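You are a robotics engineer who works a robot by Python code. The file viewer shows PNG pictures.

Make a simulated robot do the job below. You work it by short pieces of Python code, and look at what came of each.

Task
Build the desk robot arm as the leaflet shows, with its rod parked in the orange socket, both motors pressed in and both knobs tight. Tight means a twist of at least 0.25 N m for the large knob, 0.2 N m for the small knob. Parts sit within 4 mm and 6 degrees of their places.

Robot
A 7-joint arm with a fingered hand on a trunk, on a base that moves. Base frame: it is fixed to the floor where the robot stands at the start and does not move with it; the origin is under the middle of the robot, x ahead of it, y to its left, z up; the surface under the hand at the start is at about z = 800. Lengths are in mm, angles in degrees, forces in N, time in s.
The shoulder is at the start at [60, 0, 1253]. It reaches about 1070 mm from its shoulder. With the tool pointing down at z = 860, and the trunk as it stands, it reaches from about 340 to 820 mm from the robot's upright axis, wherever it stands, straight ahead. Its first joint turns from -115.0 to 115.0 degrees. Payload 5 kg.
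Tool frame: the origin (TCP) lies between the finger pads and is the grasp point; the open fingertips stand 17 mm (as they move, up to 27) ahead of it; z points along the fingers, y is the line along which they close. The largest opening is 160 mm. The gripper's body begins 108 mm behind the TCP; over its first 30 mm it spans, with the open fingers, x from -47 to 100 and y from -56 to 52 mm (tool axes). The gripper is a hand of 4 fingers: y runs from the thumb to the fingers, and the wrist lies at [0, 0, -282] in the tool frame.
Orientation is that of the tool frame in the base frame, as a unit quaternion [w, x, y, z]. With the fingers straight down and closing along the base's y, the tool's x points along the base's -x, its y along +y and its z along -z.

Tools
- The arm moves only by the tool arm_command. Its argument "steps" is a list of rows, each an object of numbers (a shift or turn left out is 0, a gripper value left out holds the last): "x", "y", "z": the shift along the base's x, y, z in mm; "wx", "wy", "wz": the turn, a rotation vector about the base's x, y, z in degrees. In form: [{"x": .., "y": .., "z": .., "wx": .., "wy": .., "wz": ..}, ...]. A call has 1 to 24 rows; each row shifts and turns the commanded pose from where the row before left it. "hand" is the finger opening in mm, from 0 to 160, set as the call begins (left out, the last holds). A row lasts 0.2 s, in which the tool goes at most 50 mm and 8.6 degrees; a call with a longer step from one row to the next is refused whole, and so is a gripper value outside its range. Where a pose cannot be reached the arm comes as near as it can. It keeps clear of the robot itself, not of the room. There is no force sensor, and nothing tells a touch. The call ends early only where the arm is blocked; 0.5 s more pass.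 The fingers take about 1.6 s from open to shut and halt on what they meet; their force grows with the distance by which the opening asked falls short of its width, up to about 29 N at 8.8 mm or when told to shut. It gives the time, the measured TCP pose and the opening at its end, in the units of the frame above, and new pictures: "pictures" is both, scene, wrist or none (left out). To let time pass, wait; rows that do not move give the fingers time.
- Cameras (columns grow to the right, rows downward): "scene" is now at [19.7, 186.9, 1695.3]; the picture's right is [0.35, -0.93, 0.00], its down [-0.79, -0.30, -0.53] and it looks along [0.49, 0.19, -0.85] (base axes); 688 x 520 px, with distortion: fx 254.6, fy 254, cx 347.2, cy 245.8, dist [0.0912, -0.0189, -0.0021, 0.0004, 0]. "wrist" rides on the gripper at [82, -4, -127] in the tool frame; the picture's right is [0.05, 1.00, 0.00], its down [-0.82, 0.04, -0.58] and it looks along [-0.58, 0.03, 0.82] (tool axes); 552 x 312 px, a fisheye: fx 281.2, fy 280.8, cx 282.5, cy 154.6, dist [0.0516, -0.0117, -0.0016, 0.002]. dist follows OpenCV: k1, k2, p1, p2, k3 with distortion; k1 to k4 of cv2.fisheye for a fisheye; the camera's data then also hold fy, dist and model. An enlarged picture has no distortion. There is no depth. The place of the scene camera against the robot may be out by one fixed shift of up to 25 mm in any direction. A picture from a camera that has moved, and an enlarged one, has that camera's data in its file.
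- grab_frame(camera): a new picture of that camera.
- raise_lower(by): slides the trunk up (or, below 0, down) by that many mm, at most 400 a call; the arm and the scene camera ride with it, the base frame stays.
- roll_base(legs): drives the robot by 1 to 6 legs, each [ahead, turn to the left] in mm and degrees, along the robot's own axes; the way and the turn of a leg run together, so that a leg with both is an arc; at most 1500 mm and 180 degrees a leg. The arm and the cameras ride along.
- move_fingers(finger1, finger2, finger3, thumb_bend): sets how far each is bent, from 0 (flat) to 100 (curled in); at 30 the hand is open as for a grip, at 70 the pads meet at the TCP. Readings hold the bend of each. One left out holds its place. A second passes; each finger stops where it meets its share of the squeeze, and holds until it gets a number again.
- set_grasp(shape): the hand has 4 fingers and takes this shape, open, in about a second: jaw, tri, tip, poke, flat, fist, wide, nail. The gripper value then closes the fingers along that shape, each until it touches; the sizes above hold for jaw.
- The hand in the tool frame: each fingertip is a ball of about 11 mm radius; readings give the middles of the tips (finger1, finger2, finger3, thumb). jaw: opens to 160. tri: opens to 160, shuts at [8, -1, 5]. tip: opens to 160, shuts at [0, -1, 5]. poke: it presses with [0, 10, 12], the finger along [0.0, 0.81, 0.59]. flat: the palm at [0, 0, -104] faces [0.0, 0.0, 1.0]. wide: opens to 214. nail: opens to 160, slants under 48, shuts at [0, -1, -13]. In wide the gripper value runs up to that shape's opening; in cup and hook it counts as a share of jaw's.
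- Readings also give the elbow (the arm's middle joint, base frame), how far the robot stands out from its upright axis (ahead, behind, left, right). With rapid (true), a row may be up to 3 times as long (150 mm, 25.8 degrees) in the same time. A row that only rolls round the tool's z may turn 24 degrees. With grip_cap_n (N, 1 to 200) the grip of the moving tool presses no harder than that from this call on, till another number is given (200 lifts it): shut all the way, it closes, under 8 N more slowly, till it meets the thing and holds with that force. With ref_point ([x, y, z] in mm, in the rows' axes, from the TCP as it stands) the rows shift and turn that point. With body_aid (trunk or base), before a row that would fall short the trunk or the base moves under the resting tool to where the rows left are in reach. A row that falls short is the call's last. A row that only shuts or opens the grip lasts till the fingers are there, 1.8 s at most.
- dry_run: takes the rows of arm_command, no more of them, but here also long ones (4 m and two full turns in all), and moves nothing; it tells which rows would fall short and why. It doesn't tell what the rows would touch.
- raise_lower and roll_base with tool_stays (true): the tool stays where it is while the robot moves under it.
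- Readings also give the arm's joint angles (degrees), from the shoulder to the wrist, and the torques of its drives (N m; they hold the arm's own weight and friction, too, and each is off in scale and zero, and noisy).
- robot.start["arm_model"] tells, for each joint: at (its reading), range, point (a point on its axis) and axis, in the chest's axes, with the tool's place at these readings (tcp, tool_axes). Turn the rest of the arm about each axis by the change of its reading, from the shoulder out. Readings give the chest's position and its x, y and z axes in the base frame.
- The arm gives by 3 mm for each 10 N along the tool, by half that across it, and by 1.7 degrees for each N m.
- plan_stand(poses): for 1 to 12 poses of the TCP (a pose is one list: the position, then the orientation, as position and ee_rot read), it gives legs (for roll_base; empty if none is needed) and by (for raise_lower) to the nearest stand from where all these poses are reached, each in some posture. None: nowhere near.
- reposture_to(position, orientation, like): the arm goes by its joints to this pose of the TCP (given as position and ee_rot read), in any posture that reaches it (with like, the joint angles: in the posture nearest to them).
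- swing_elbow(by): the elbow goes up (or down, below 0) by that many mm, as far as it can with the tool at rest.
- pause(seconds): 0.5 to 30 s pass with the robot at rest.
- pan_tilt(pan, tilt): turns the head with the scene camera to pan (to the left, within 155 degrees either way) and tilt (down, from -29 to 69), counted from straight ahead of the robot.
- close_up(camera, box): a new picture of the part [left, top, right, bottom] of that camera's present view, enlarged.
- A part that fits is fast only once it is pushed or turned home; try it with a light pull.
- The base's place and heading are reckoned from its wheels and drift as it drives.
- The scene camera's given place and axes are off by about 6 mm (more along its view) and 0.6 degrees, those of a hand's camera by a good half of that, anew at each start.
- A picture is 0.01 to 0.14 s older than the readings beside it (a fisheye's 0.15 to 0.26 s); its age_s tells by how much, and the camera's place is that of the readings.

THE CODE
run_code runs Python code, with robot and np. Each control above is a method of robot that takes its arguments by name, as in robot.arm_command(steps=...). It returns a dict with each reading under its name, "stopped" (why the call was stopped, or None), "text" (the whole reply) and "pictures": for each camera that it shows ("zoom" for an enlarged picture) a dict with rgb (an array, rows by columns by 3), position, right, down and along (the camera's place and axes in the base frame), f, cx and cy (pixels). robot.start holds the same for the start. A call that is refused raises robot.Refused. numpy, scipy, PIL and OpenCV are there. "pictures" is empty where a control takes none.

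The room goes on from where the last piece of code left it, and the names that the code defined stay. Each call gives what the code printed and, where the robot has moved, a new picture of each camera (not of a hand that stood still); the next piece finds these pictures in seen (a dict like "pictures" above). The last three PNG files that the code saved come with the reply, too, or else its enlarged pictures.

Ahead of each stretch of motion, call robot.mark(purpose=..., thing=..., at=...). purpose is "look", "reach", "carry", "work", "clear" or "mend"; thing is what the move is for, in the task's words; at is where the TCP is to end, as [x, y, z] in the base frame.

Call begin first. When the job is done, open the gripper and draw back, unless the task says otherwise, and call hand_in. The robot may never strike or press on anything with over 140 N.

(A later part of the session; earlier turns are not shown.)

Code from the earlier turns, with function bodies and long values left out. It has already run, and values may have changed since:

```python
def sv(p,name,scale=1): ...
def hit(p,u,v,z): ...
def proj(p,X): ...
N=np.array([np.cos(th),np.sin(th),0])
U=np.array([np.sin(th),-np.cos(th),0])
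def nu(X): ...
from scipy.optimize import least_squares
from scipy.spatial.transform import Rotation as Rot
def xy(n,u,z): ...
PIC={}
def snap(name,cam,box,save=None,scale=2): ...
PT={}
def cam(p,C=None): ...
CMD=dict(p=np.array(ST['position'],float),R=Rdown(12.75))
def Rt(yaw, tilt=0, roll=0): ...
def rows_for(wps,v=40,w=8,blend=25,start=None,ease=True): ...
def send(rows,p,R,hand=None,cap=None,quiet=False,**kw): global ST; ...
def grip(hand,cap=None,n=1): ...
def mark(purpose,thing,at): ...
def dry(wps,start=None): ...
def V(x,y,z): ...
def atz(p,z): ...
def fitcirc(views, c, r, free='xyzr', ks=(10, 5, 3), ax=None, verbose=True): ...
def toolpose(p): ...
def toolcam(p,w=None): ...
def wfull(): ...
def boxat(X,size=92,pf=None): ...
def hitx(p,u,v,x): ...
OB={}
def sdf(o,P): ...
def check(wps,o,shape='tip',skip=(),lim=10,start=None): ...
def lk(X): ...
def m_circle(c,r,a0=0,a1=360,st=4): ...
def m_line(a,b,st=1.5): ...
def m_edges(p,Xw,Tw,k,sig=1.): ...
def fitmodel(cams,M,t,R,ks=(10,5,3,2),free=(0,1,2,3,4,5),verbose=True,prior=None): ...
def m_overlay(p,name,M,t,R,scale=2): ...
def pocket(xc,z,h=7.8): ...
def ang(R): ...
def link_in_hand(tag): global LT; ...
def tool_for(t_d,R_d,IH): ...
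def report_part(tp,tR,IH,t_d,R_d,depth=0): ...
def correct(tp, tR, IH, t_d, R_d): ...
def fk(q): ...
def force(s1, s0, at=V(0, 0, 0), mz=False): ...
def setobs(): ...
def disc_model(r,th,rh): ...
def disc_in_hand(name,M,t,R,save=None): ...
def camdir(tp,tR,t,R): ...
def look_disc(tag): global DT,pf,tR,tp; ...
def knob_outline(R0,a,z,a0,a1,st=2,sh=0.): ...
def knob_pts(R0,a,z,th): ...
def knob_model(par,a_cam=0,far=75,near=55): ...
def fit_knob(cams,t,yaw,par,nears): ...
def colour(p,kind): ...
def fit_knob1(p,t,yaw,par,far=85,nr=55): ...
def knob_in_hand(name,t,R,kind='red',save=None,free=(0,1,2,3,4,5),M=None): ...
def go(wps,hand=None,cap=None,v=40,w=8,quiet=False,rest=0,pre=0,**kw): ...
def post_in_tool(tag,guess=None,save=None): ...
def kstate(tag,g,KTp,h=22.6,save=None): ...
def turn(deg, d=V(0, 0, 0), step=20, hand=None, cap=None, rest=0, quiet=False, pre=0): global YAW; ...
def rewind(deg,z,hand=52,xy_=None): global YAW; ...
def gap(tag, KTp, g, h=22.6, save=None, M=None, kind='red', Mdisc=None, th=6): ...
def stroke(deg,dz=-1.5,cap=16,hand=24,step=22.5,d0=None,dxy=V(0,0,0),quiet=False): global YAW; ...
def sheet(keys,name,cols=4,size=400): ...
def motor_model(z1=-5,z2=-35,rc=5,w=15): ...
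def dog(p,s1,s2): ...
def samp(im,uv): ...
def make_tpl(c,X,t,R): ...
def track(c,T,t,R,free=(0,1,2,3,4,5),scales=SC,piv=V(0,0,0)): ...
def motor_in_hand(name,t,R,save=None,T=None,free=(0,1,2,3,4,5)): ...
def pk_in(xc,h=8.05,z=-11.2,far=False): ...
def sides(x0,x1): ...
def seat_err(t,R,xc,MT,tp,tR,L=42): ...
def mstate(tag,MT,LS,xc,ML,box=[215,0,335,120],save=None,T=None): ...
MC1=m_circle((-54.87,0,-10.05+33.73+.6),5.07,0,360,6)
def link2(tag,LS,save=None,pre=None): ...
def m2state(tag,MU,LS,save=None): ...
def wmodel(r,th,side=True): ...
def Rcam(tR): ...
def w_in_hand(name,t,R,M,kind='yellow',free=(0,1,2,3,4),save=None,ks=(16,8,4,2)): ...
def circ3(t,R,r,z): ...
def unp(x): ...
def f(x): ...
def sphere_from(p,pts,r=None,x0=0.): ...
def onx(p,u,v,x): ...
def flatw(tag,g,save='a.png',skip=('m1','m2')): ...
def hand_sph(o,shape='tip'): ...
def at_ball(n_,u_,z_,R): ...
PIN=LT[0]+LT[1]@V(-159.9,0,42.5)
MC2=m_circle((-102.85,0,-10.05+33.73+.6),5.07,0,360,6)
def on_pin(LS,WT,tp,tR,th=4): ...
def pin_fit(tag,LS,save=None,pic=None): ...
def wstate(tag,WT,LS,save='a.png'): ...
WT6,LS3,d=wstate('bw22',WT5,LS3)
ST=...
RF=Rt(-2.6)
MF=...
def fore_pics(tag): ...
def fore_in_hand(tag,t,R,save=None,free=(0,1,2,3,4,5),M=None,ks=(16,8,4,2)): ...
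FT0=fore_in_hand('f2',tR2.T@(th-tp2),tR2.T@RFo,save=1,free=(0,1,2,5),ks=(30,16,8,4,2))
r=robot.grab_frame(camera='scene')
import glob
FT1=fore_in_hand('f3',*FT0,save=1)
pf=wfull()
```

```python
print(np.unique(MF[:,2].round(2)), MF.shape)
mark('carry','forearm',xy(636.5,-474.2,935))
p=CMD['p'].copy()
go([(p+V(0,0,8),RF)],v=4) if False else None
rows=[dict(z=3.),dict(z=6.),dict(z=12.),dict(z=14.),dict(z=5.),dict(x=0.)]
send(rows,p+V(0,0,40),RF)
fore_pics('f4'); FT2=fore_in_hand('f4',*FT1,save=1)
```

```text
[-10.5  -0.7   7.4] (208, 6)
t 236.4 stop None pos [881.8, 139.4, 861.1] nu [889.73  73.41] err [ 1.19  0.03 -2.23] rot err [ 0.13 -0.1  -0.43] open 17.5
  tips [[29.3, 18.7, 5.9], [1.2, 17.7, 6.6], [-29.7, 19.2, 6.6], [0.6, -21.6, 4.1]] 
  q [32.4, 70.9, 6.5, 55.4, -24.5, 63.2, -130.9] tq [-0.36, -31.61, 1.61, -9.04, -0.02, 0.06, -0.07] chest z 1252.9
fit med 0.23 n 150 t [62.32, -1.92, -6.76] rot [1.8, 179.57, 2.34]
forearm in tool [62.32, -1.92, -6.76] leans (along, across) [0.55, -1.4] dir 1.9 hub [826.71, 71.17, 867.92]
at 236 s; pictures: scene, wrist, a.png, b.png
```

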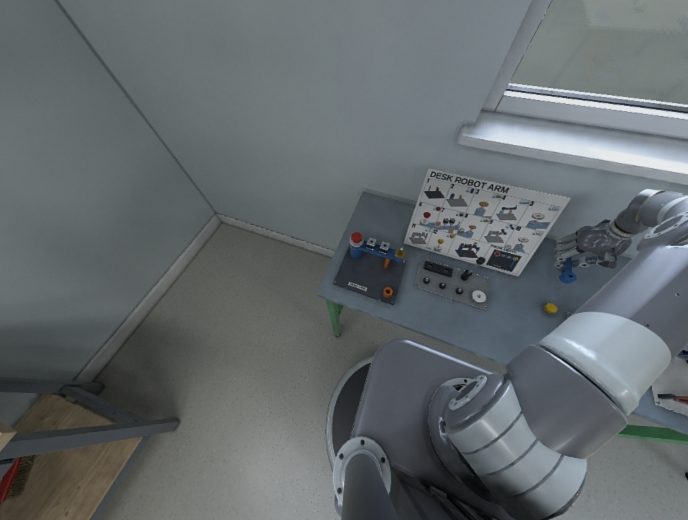

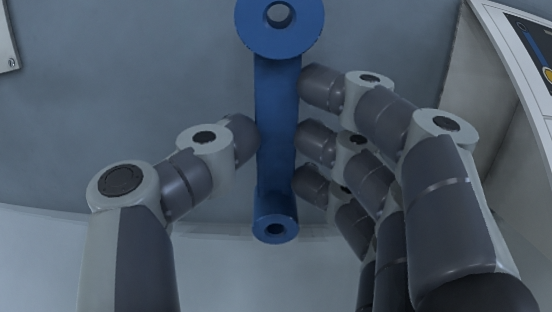

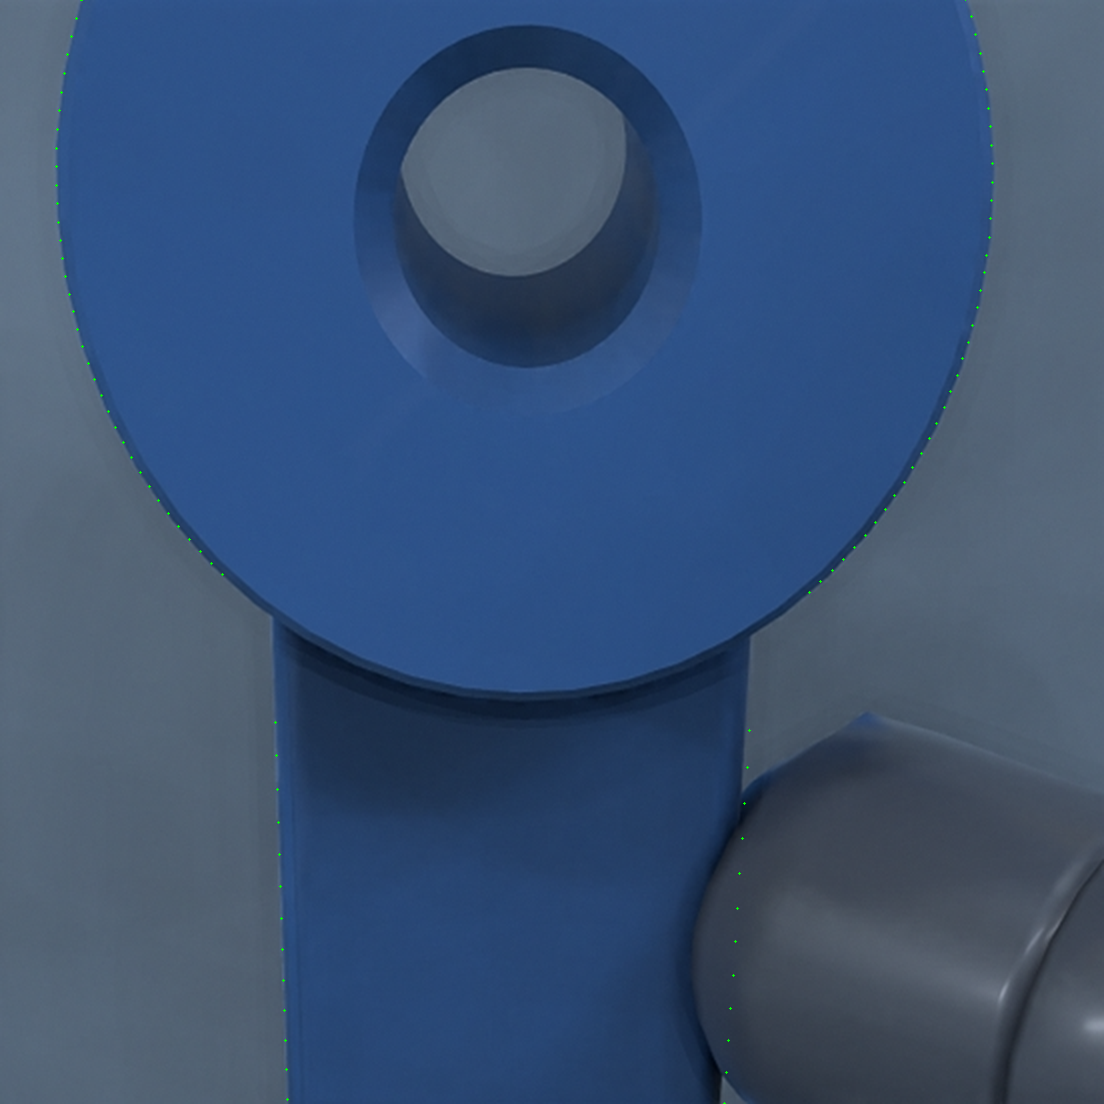

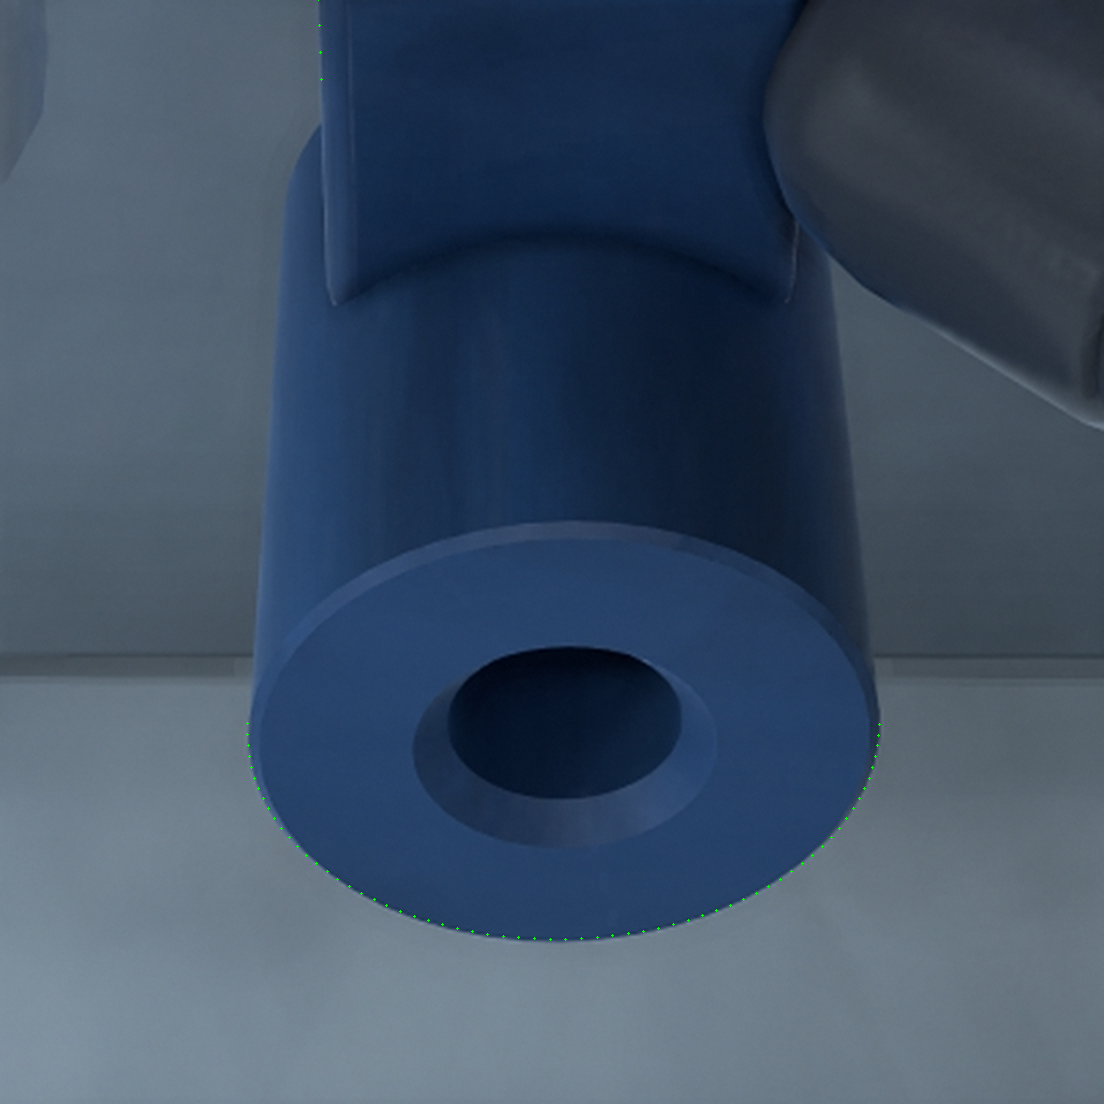

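```python
def MFb(rb=5.3,zb=-24.3,zt=-1.7,rc=7.):
    return dict(top=m_circle((0,0,zt),rb,st=5),ch=m_circle((0,0,0),rc,st=6),bot=m_circle((0,0,zb),rb,-85,85,st=4))
m=MFb()
for tag,FT in (('f2',FT0),('f4',FT2)):
    c=toolcam(PIC[tag+'a']); m_overlay(c,{'f2':'a.png','f4':'b.png'}[tag],np.vstack(list(m.values())),*FT)
```

```text
at 236 s; pictures: a.png, b.png
```

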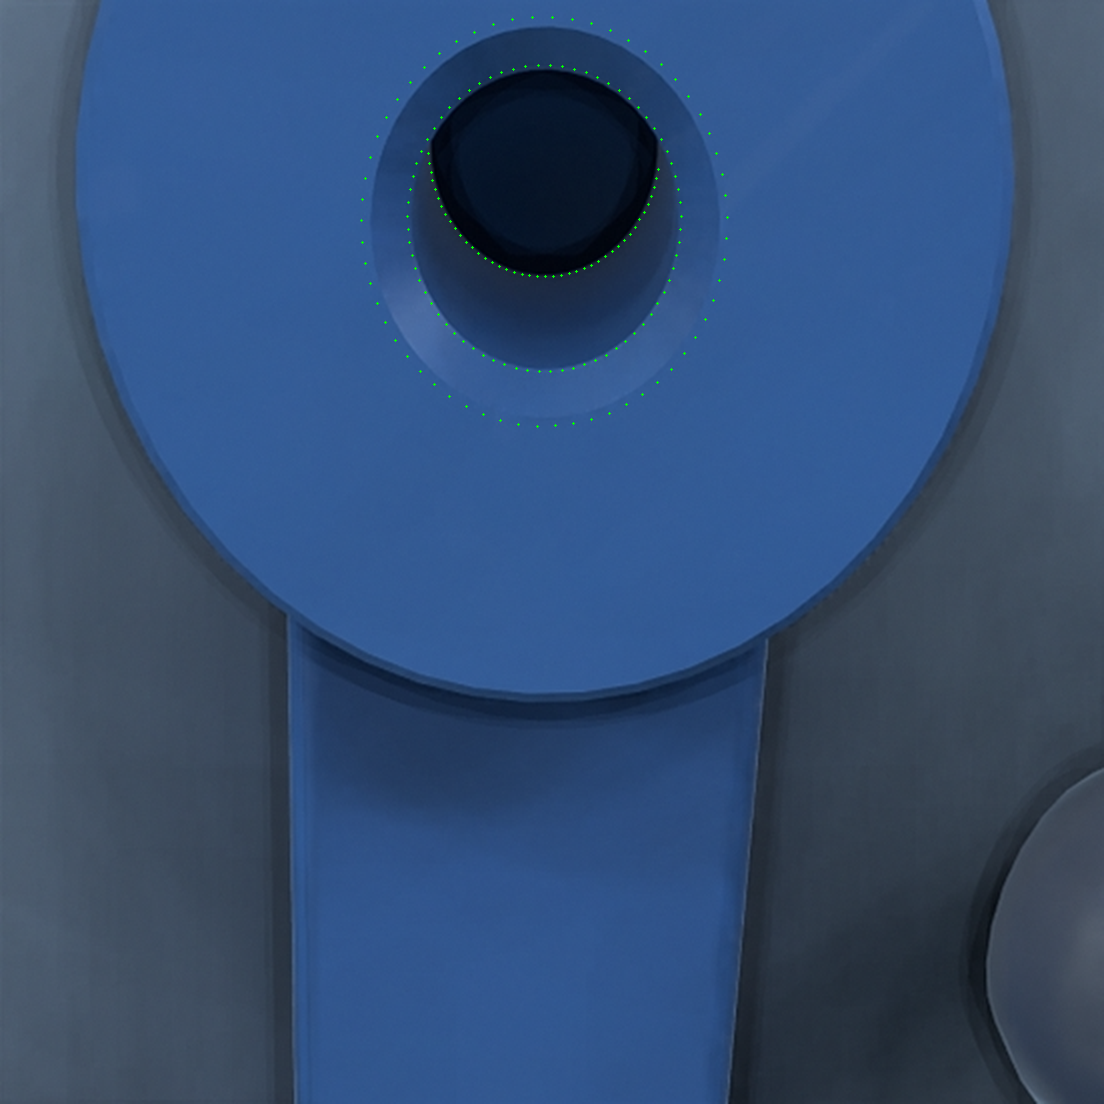

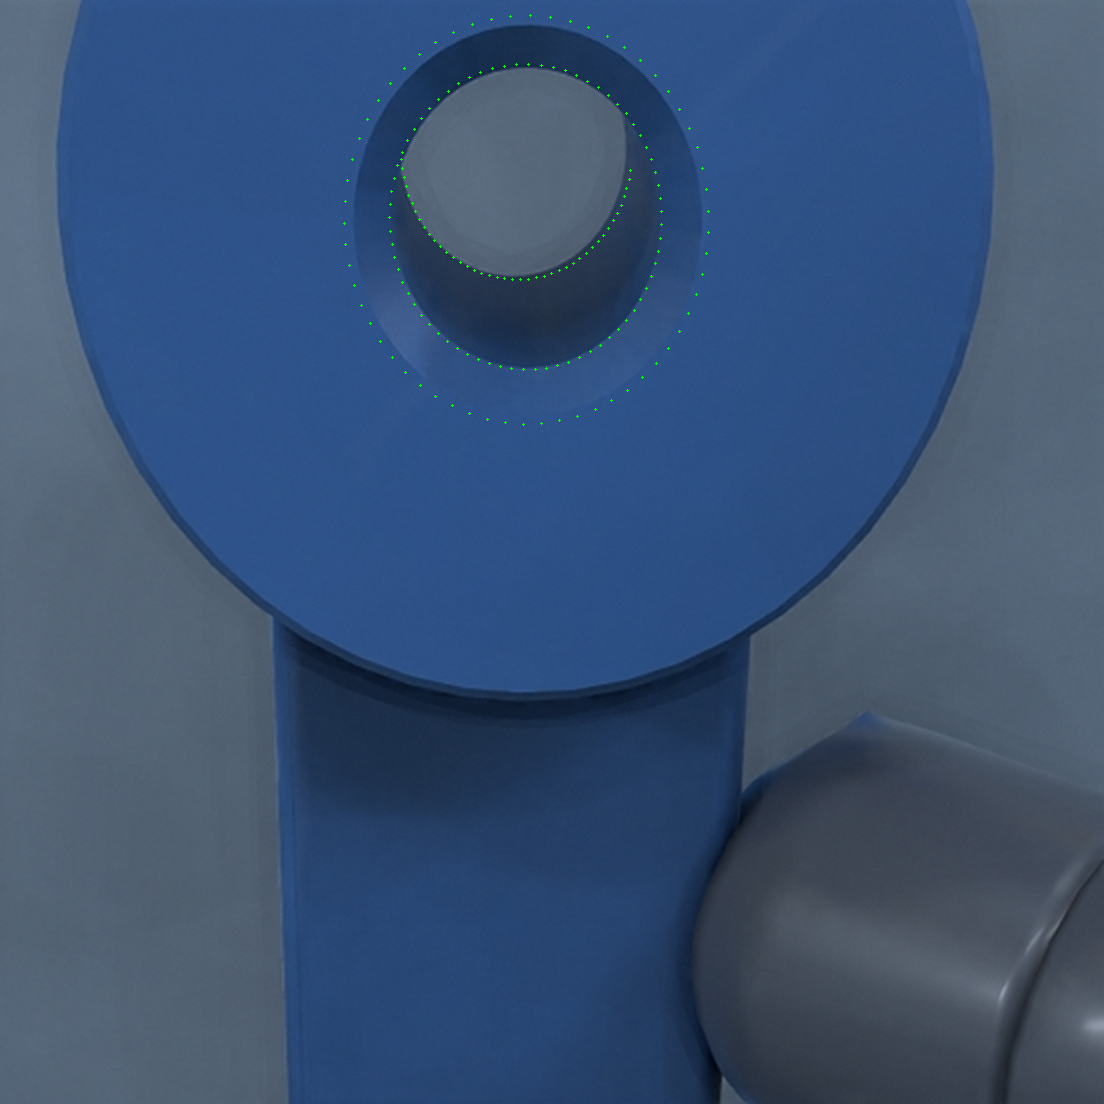

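```python
def fitmulti(pairs,t,R,ks=(10,5,3,2),free=(0,1,2,3,4,5),verbose=True):
    t=np.array(t,float); free=list(free)
    for k in ks:
        E=[(p,M)+m_edges(p,t+M[:,:3]@R.T,M[:,3:]@R.T,k) for p,M in pairs]
        def un(y):
            x=np.zeros(6); x[free]=y; return t+x[:3],Rot.from_rotvec(np.radians(x[3:])).as_matrix()@R
        def f(y):
            t2,R2=un(y); return np.concatenate([((proj(p,t2+M[i,:3]@R2.T)-e)*n_).sum(1) for p,M,i,e,n_ in E if len(i)])
        s=least_squares(f,np.zeros(len(free)),loss='cauchy',f_scale=.7); t,R=un(s.x)
    if verbose: print('fit med %.2f n %d'%(np.median(abs(s.fun)),len(s.fun)),'t',t.round(2).tolist(),'rot',np.degrees(Rot.from_matrix(R).as_rotvec()).round(2).tolist())
    return t,R
MFB=np.vstack([m_circle((0,0,-1.5),5.2,st=5),m_circle((0,0,0),6.7,st=6),m_circle((0,0,-24.5),5.2,-70,70,st=3)])
MFE=np.vstack([m_circle((115.3,0,8),6.7,st=8),m_circle((115.3,0,6.5),5.2,st=8)])
def fore2(tag,t,R,save=None,bore=True):
    a,c=[toolcam(PIC[tag+k]) for k in 'ac']
    pairs=[(colour(a,'blue'),MF),(colour(c,'blue'),MF)]+([(a,MFB)] if bore else [])
    t,R=fitmulti(pairs,t,R,ks=(8,4,3,2))
    tp,tR=toolpose(PIC[tag+'a']); Rw=tR@R; Rl=R.T@V(0,0,-1)
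    print('forearm in tool',t.round(2).tolist(),'world leans (along, across)',np.degrees([Rw[2,0],Rw[2,1]]).round(2).tolist(),'in tool',np.degrees(Rl[:2]).round(2).tolist(),'dir',np.degrees(np.arctan2(Rw[:,0]@U,Rw[:,0]@N)).round(2),'hub',nu(tp+tR@t).round(2).tolist())
    if save: m_overlay(a,'a.png',np.vstack([MF,MFB]),t,R); m_overlay(c,'b.png',np.vstack([MF,MFE]),t,R)
    return t,R
FTa=fore2('f2',*FT0); FTb=fore2('f3',*FT1); FT3=fore2('f4',*FT2,save=1)
```

```text
fit med 0.22 n 303 t [62.34, -1.24, -7.01] rot [0.25, 179.94, 0.27]
forearm in tool [62.34, -1.24, -7.01] world leans (along, across) [0.17, -0.07] in tool [0.06, -0.17] dir 2.78 hub [826.42, 70.39, 828.85]
fit med 0.22 n 299 t [62.32, -1.86, -7.24] rot [1.68, 179.86, 2.94]
forearm in tool [62.32, -1.86, -7.24] world leans (along, across) [0.17, -1.75] in tool [0.09, -1.87] dir 1.89 hub [826.35, 70.98, 829.07]
fit med 0.20 n 324 t [62.34, -1.9, -6.79] rot [1.76, 179.57, 3.13]
forearm in tool [62.34, -1.9, -6.79] world leans (along, across) [0.53, -1.9] in tool [0.37, -2.0] dir 1.93 hub [826.68, 71.14, 867.95]
at 236 s; pictures: a.png, b.png
```

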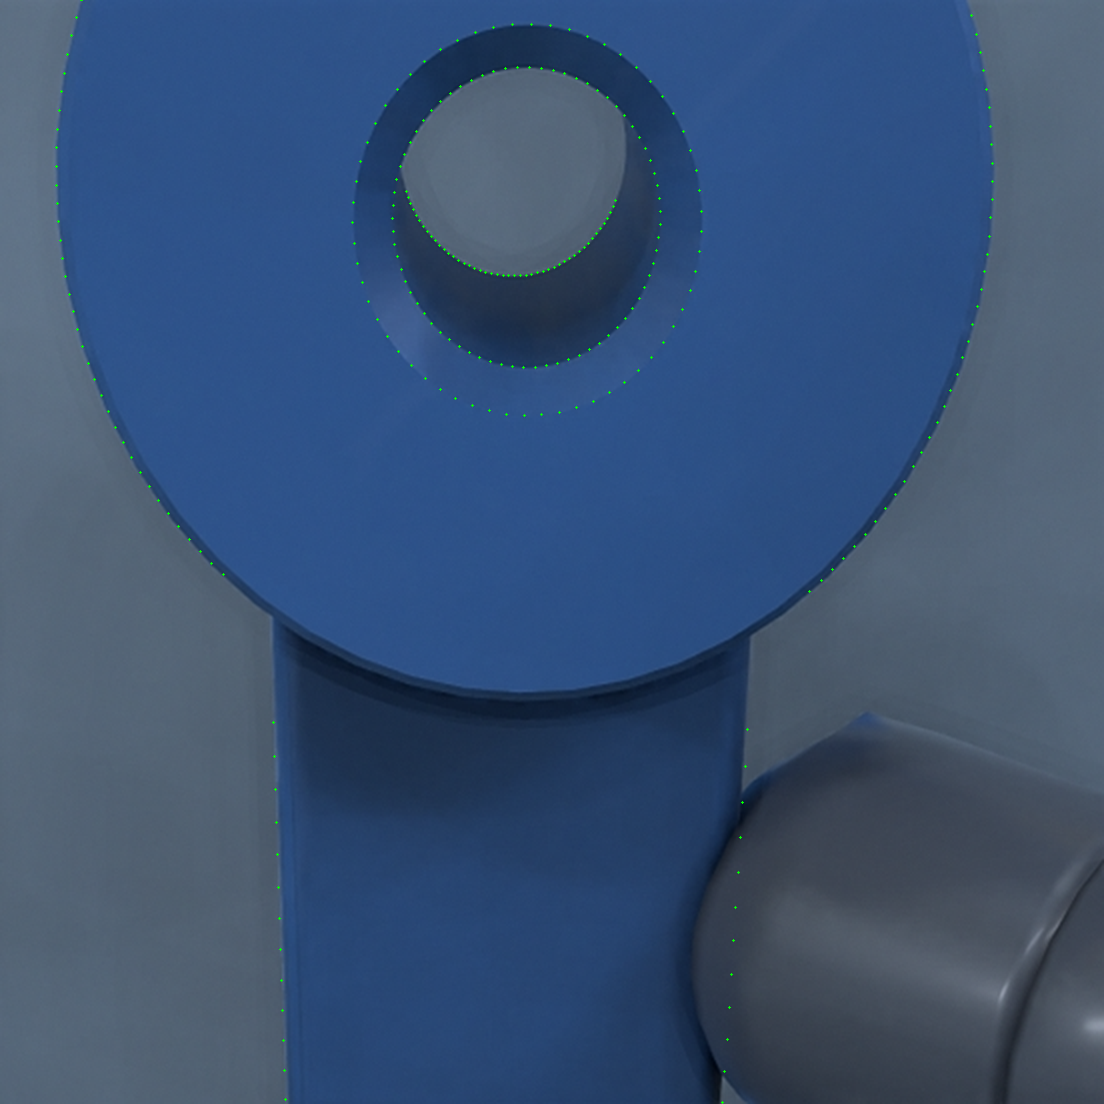

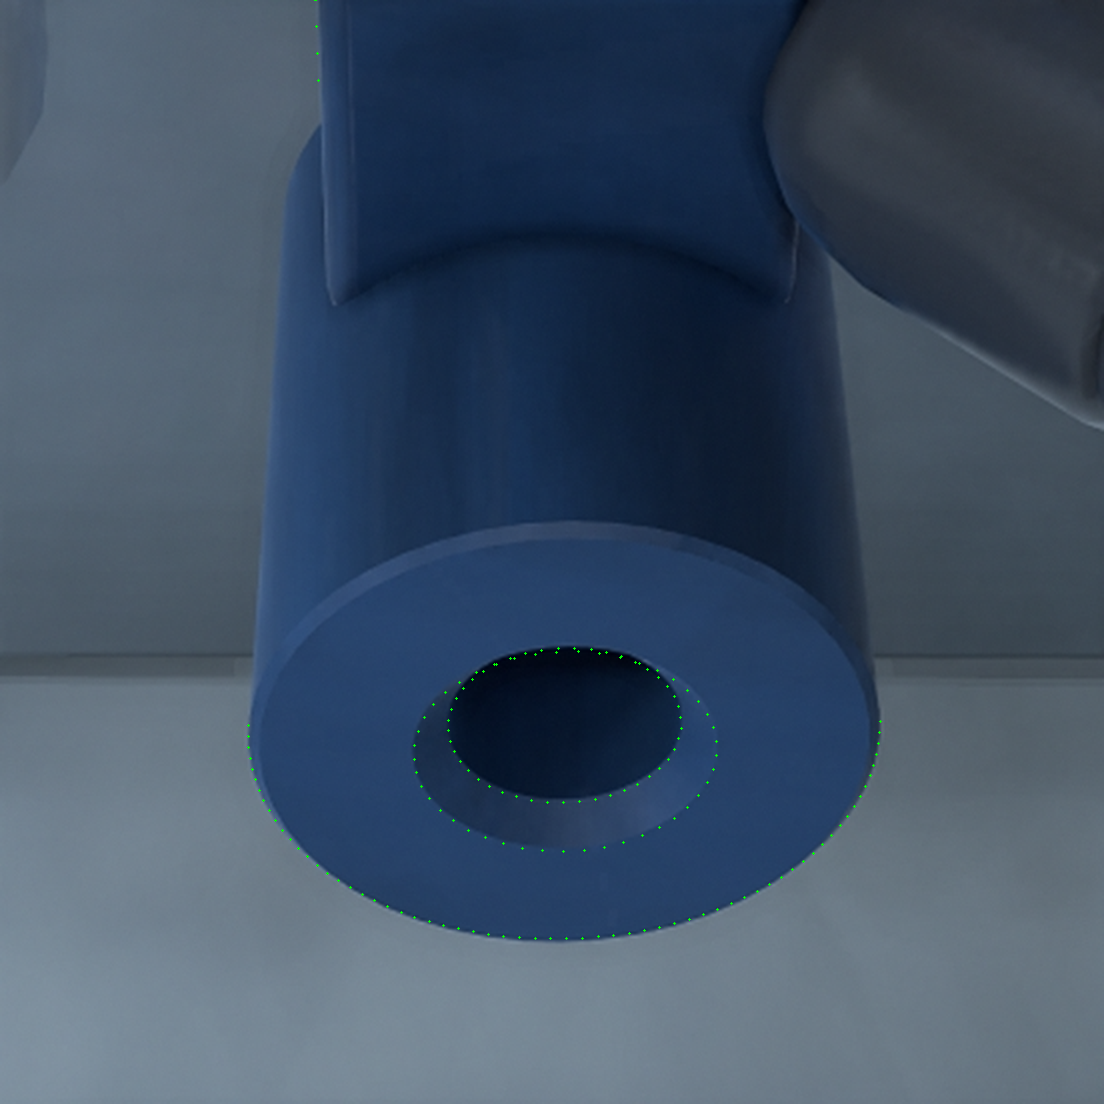

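```python
print(PIN, nu(PIN))
OB.pop('fore',None)
def Rzn(a): # frame with x at angle a (deg, CCW from N)
    return Rot.from_euler('z',13.7+a,degrees=True).as_matrix()
dS=PT['sock']-PIN; aS=np.degrees(np.arctan2(dS[1],dS[0]))-13.7; print(aS,np.linalg.norm(dS[:2]))
def tool_for_part(P,Rp,T):
    R=Rp@T[1].T; return P-R@T[0],R
pP,RP=tool_for_part(atz(PIN,992),Rzn(aS),FT3); print(nu(pP),np.degrees(Rot.from_matrix(RP@Rt(-180).T).as_rotvec()))
SF=np.array([[0,0,-13,22],[30,0,-18,14],[50,0,-18,14],[70,0,-18,14],[90,0,-18,14],[115,0,-16,17],[115,0,-2,17]],float)
def check2(wps,S,T,lim=25,skip=()):
    rows,_,_=rows_for([w[:2] for w in wps],6,2); p,R=CMD['p'].copy(),CMD['R']; worst={}
    for r_ in rows:
        p=p+V(r_['x'],r_['y'],r_['z']); R=Rot.from_rotvec(np.radians([r_['wx'],r_['wy'],r_['wz']])).as_matrix()@R
        W=p+(T[0]+S[:,:3]@T[1].T)@R.T; P=np.stack([W@N,W@U,W[:,2]],1)
        for n,ob_ in OB.items():
            if n in skip: continue
            d=(sdf(ob_,P)-S[:,3]).min()
            if d<lim and d<worst.get(n,(99,))[0]: worst[n]=(round(float(d),1),nu(p).round().tolist())
    print('part clearance',worst)
off=V(0,0.6,-3.0)
wps=[(xy(860,72,920),Rt(-8)),(xy(770,50,985),Rt(-35)),(xy(680,-60,1015),Rt(-80)),(xy(640,-250,1018),Rt(-135)),(xy(636,-430,1005),Rt(-176)),(pP-off,RP)]
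check(wps,20,'jaw',lim=40); check2(wps,SF,FT3,40); dry(wps)
print(len(rows_for(wps,42,8.3)[0]))
```

```text
[566.6 626.2 955.5] [ 698.8 -474.2  955.5]
-180.84850165201635 115.86984109472563
[ 636.5 -474.2  984.8] [-1.9 -0.8 -2. ]
clearance {('f1', 'pin'): (32.3, [636.0, -474.0, 988.0])}
part clearance {'table': (38.5, [886.0, 73.0, 869.0]), 'pin': (3.0, [636.0, -474.0, 988.0]), 'm2': (39.8, [636.0, -474.0, 988.0])}
every row is in reach
fingertips at the last pose, as now bent (base frame): [[539.0, 599.0, 979.0], [509.0, 593.0, 979.0], [480.0, 586.0, 979.0], [502.0, 632.0, 980.0]]
23
at 236 s; pictures: scene, wrist
```

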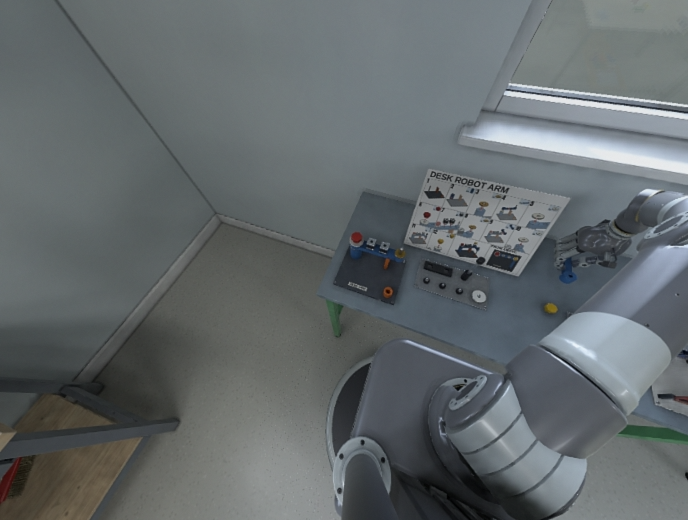

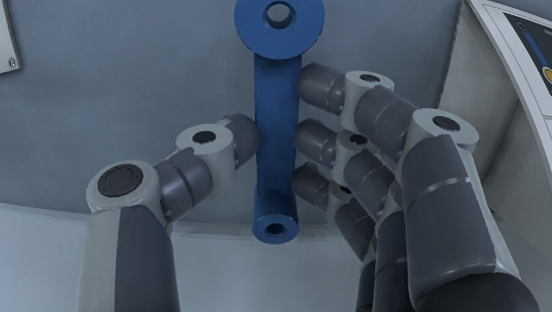

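```python
wps[-1]=(pP-off,RP,20)
go(wps,v=42,w=8.0,rest=2)
fore_pics('f5'); FT4=fore2('f5',*FT3,bore=False)
pf=wfull(); sv(pf,'w.png',2)
sv(PIC['f5a'],'a.png',2)
snap('sf5','scene',[355,215,445,305],'b.png',2)
```

```text
t 242.7 stop None pos [505.6, 610.8, 983.4] nu [ 635.88 -473.68] err [-0.48 -0.02 -4.43] rot err [-0.02  0.15 -0.14] open 17.5
  tips [[29.3, 18.7, 5.9], [1.2, 17.7, 6.6], [-29.7, 19.2, 6.6], [0.6, -21.6, 4.1]] 
  q [-55.1, 26.7, -29.3, 127.6, 11.9, 36.1, 91.9] tq [-0.5, -16.33, -1.53, -5.97, 0.05, -0.19, 0.04] chest z 1252.6
fit med 0.25 n 138 t [62.5, -1.97, -6.76] rot [1.8, 179.46, 2.27]
forearm in tool [62.5, -1.97, -6.76] world leans (along, across) [0.23, 0.58] in tool [0.5, -1.45] dir -178.97 hub [697.99, -475.59, 991.1]
at 243 s; pictures: scene, wrist, w.png, a.png, b.png
```

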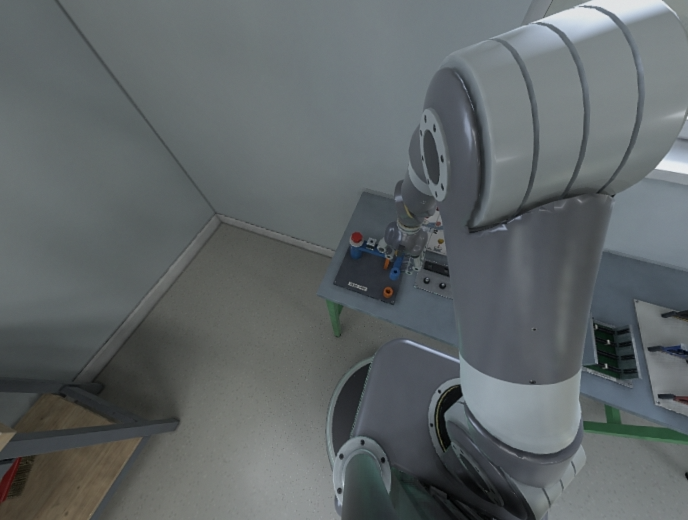

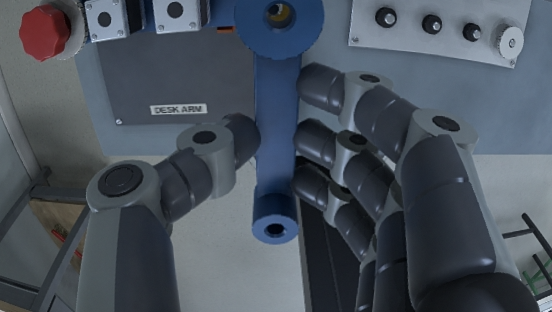

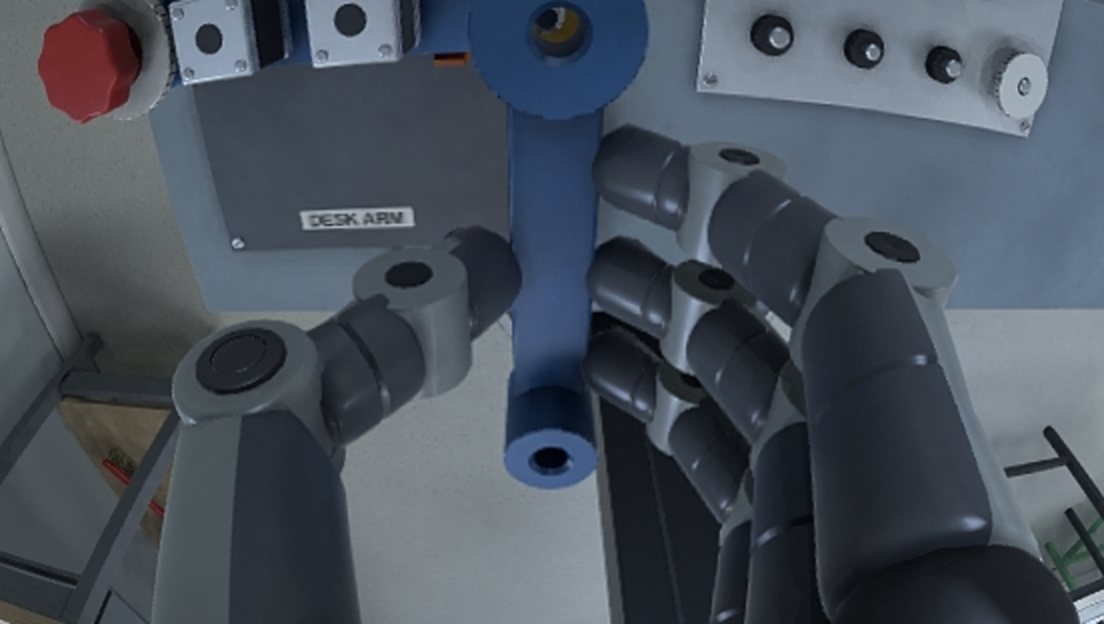

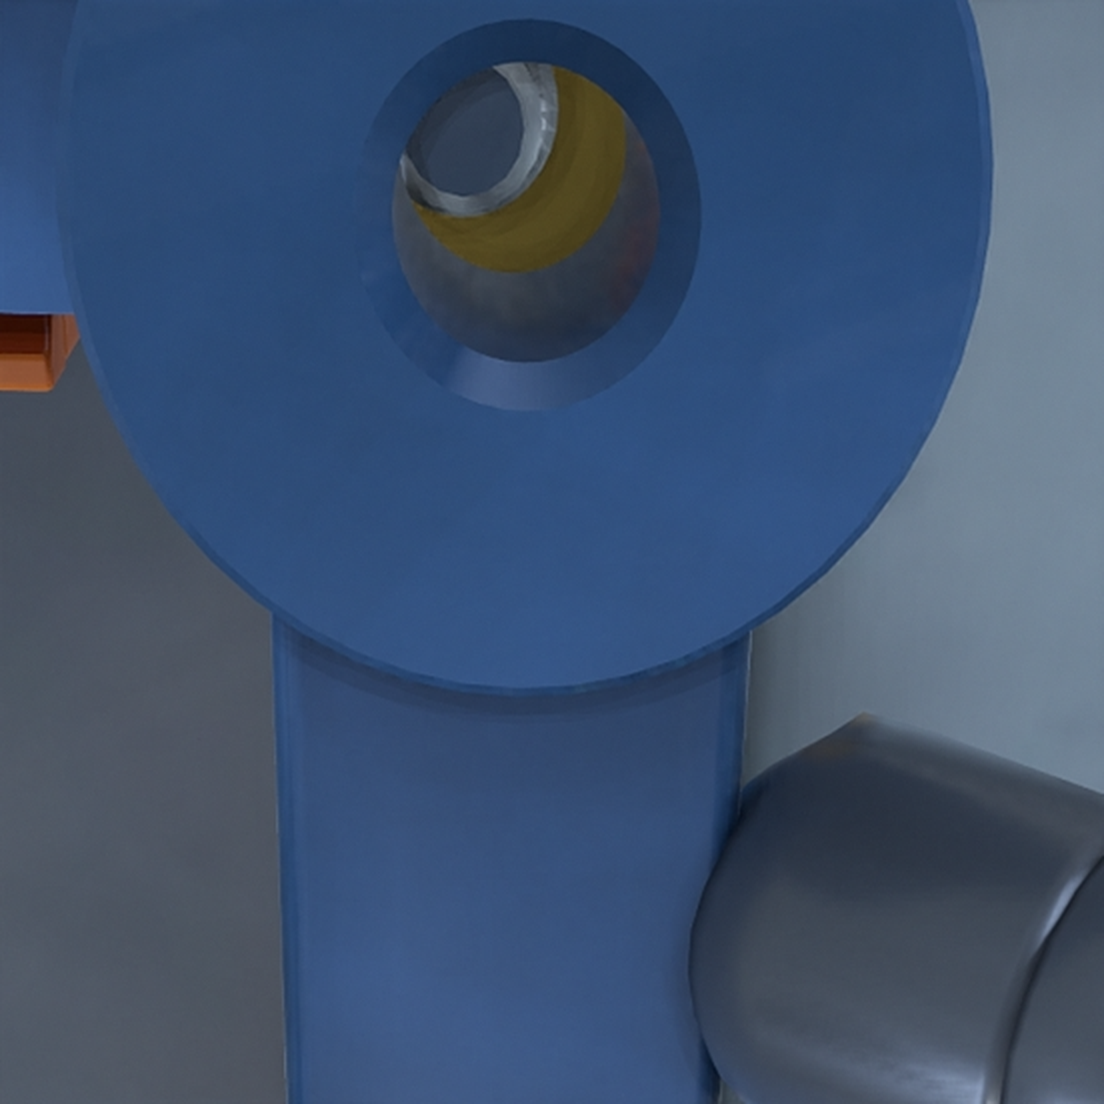

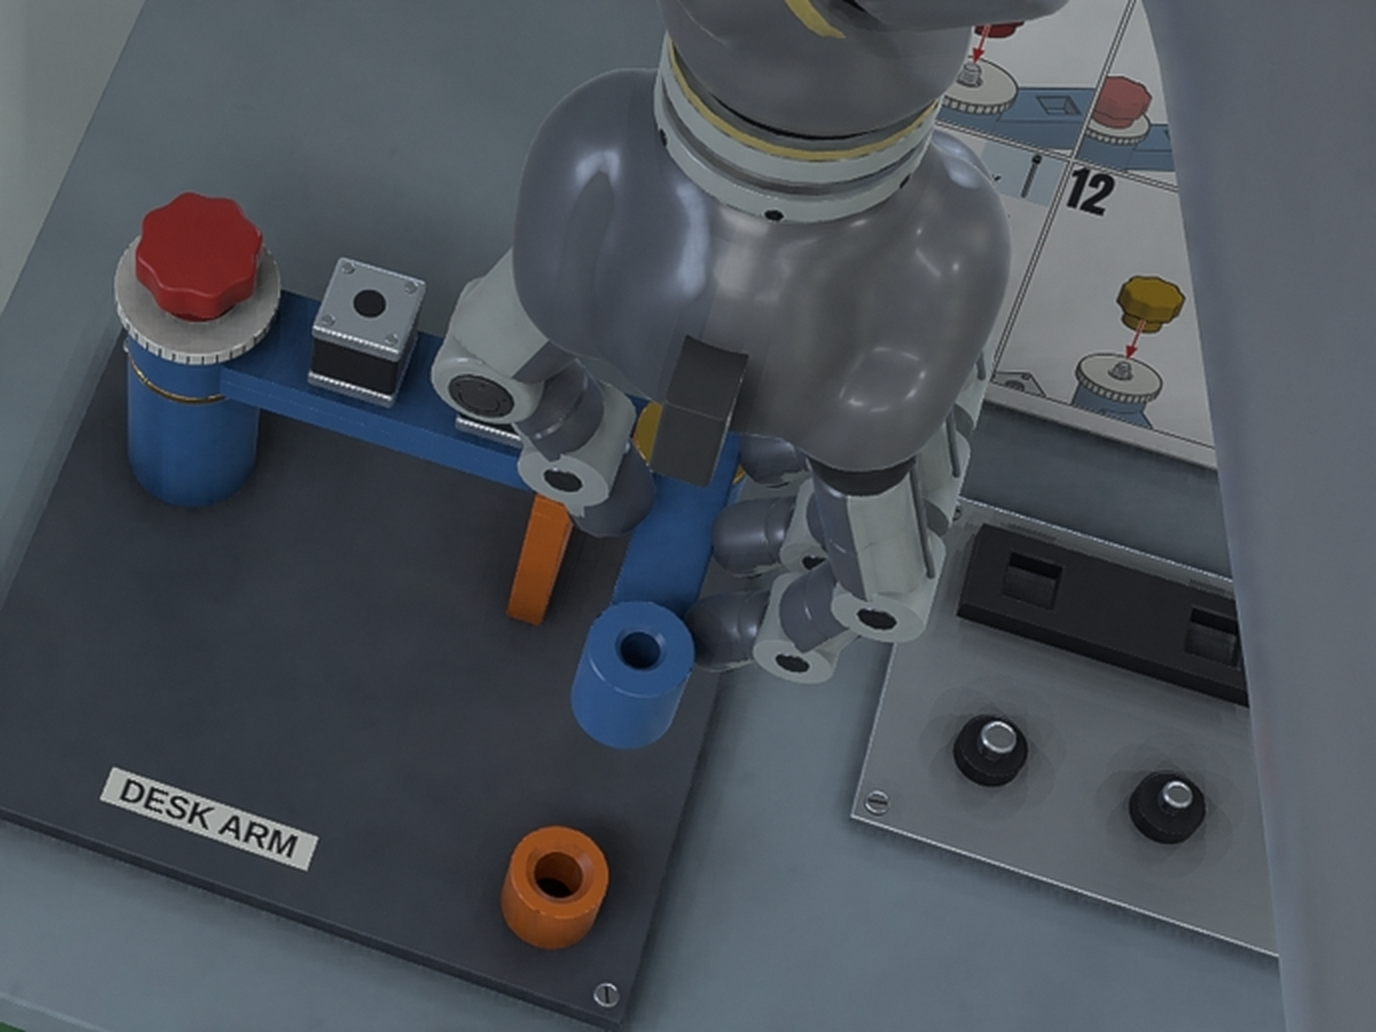

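```python
FT4=fore2('f5',*FT3,bore=True)
pf=wfull()
c=cam(PIC['f5a'])
X=hit(c,(232.5*1,64),955.8) if False else None
print(PIC['f5a']['rgb'].shape, LS3, MC2[:2],MC1[:2])
snap('f5m2','wrist',boxat(LS3[0]+LS3[1]@V(-102.85,0,24),70,pf),'b.png',1)
snap('f5m1','wrist',boxat(LS3[0]+LS3[1]@V(-54.8,0,24),70,pf),'c.png',1)
snap('f5z','wrist',[255,0,305,50],'a.png',2)
```

```text
fit med 0.19 n 312 t [62.54, -1.94, -6.82] rot [1.77, 179.47, 3.0]
forearm in tool [62.54, -1.94, -6.82] world leans (along, across) [0.2, 0.12] in tool [0.48, -1.92] dir -178.96 hub [698.03, -475.56, 991.16]
(552, 552, 3) (array([529. , 782.9, 912.8]), array([[-0.2, -1. ,  0. ],
       [ 1. , -0.2,  0. ],
       [ 0. ,  0. ,  1. ]])) [[-97.8   0.   24.3  -0.    1.    0. ]
 [-97.8   0.5  24.3  -0.1   1.    0. ]] [[-49.8   0.   24.3  -0.    1.    0. ]
 [-49.8   0.5  24.3  -0.1   1.    0. ]]
at 243 s; pictures: b.png, c.png, a.png
```

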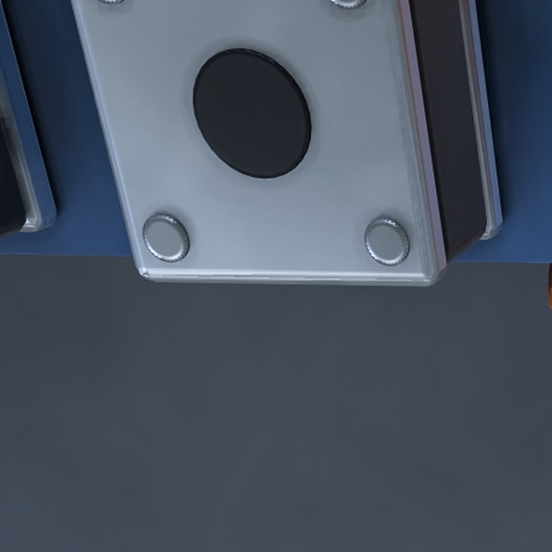

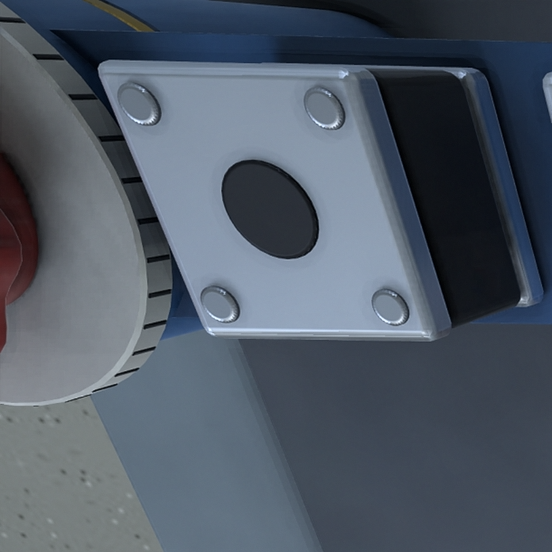

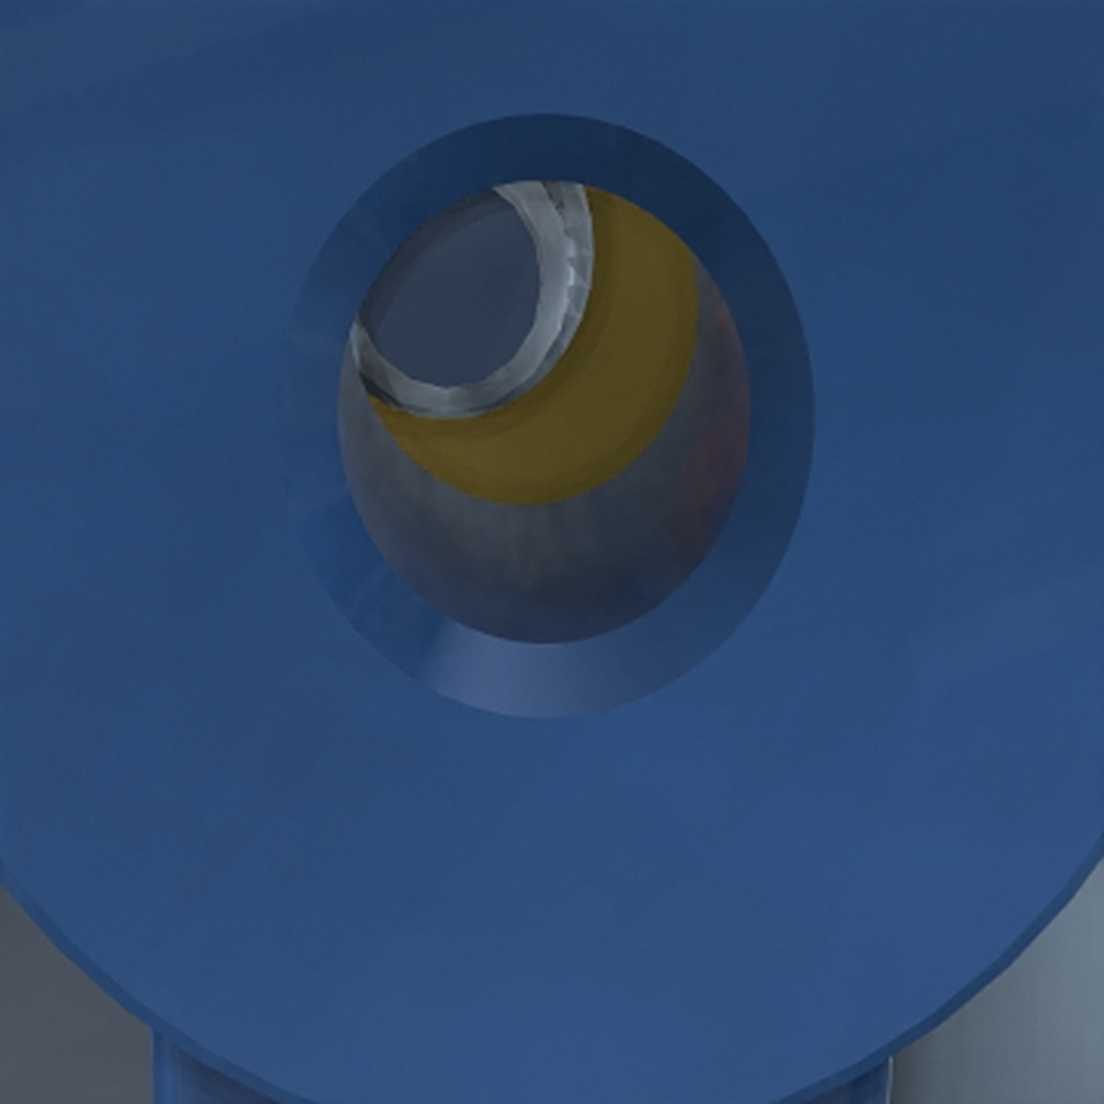

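```python
cz=cam(PIC['f5z']); X=hit(cz,448/2,282/2,955.6); print(nu(X))
ctip,rt=fitcirc([(cz,np.arange(90,270,5))],X,2.9,free='xyr',ks=(5,3,2))
def link_from_motors(tag,LS,tip=None,free=(0,1,2,5)):
    c1,c2=cam(PIC[tag+'m1']),cam(PIC[tag+'m2'])
    t,R=fitmulti([(c1,MC1),(c2,MC2)],*LS,ks=(30,14,6,3),free=(0,1),verbose=False)
    t,R=fitmulti([(c1,MC1),(c2,MC2)],t,R,ks=(6,3,2),free=free)
    return t,R
LS4=link_from_motors('f5',LS3)
print('pin from motors',nu(LS4[0]+LS4[1]@V(-159.9,0,42.5)))
m_overlay(cam(PIC['f5m1']),'b.png',MC1,*LS4); m_overlay(cam(PIC['f5m2']),'c.png',MC2,*LS4)
m_overlay(cz,'a.png',np.vstack([m_circle(ctip,rt,st=10),m_circle(ctip-V(0,0,1),4,st=10),m_circle(ctip-V(0,0,9),5,st=10),m_circle(ctip-V(0,0,39),5,st=10),m_circle(LS4[0]+LS4[1]@V(-159.9,0,42.5),.2,st=90)]),V(0,0,0),np.eye(3))
```

```text
[ 697.5 -477.6  955.6]
circle [564.61, 629.32, 955.6] nu [697.6, -477.69] r 2.99 med res 0.22 n 33
fit med 0.37 n 120 t [528.83, 785.13, 914.0] rot [0.0, 0.0, 102.98]
pin from motors [ 697.7 -477.7  956.5]
at 243 s; pictures: b.png, c.png, a.png
```

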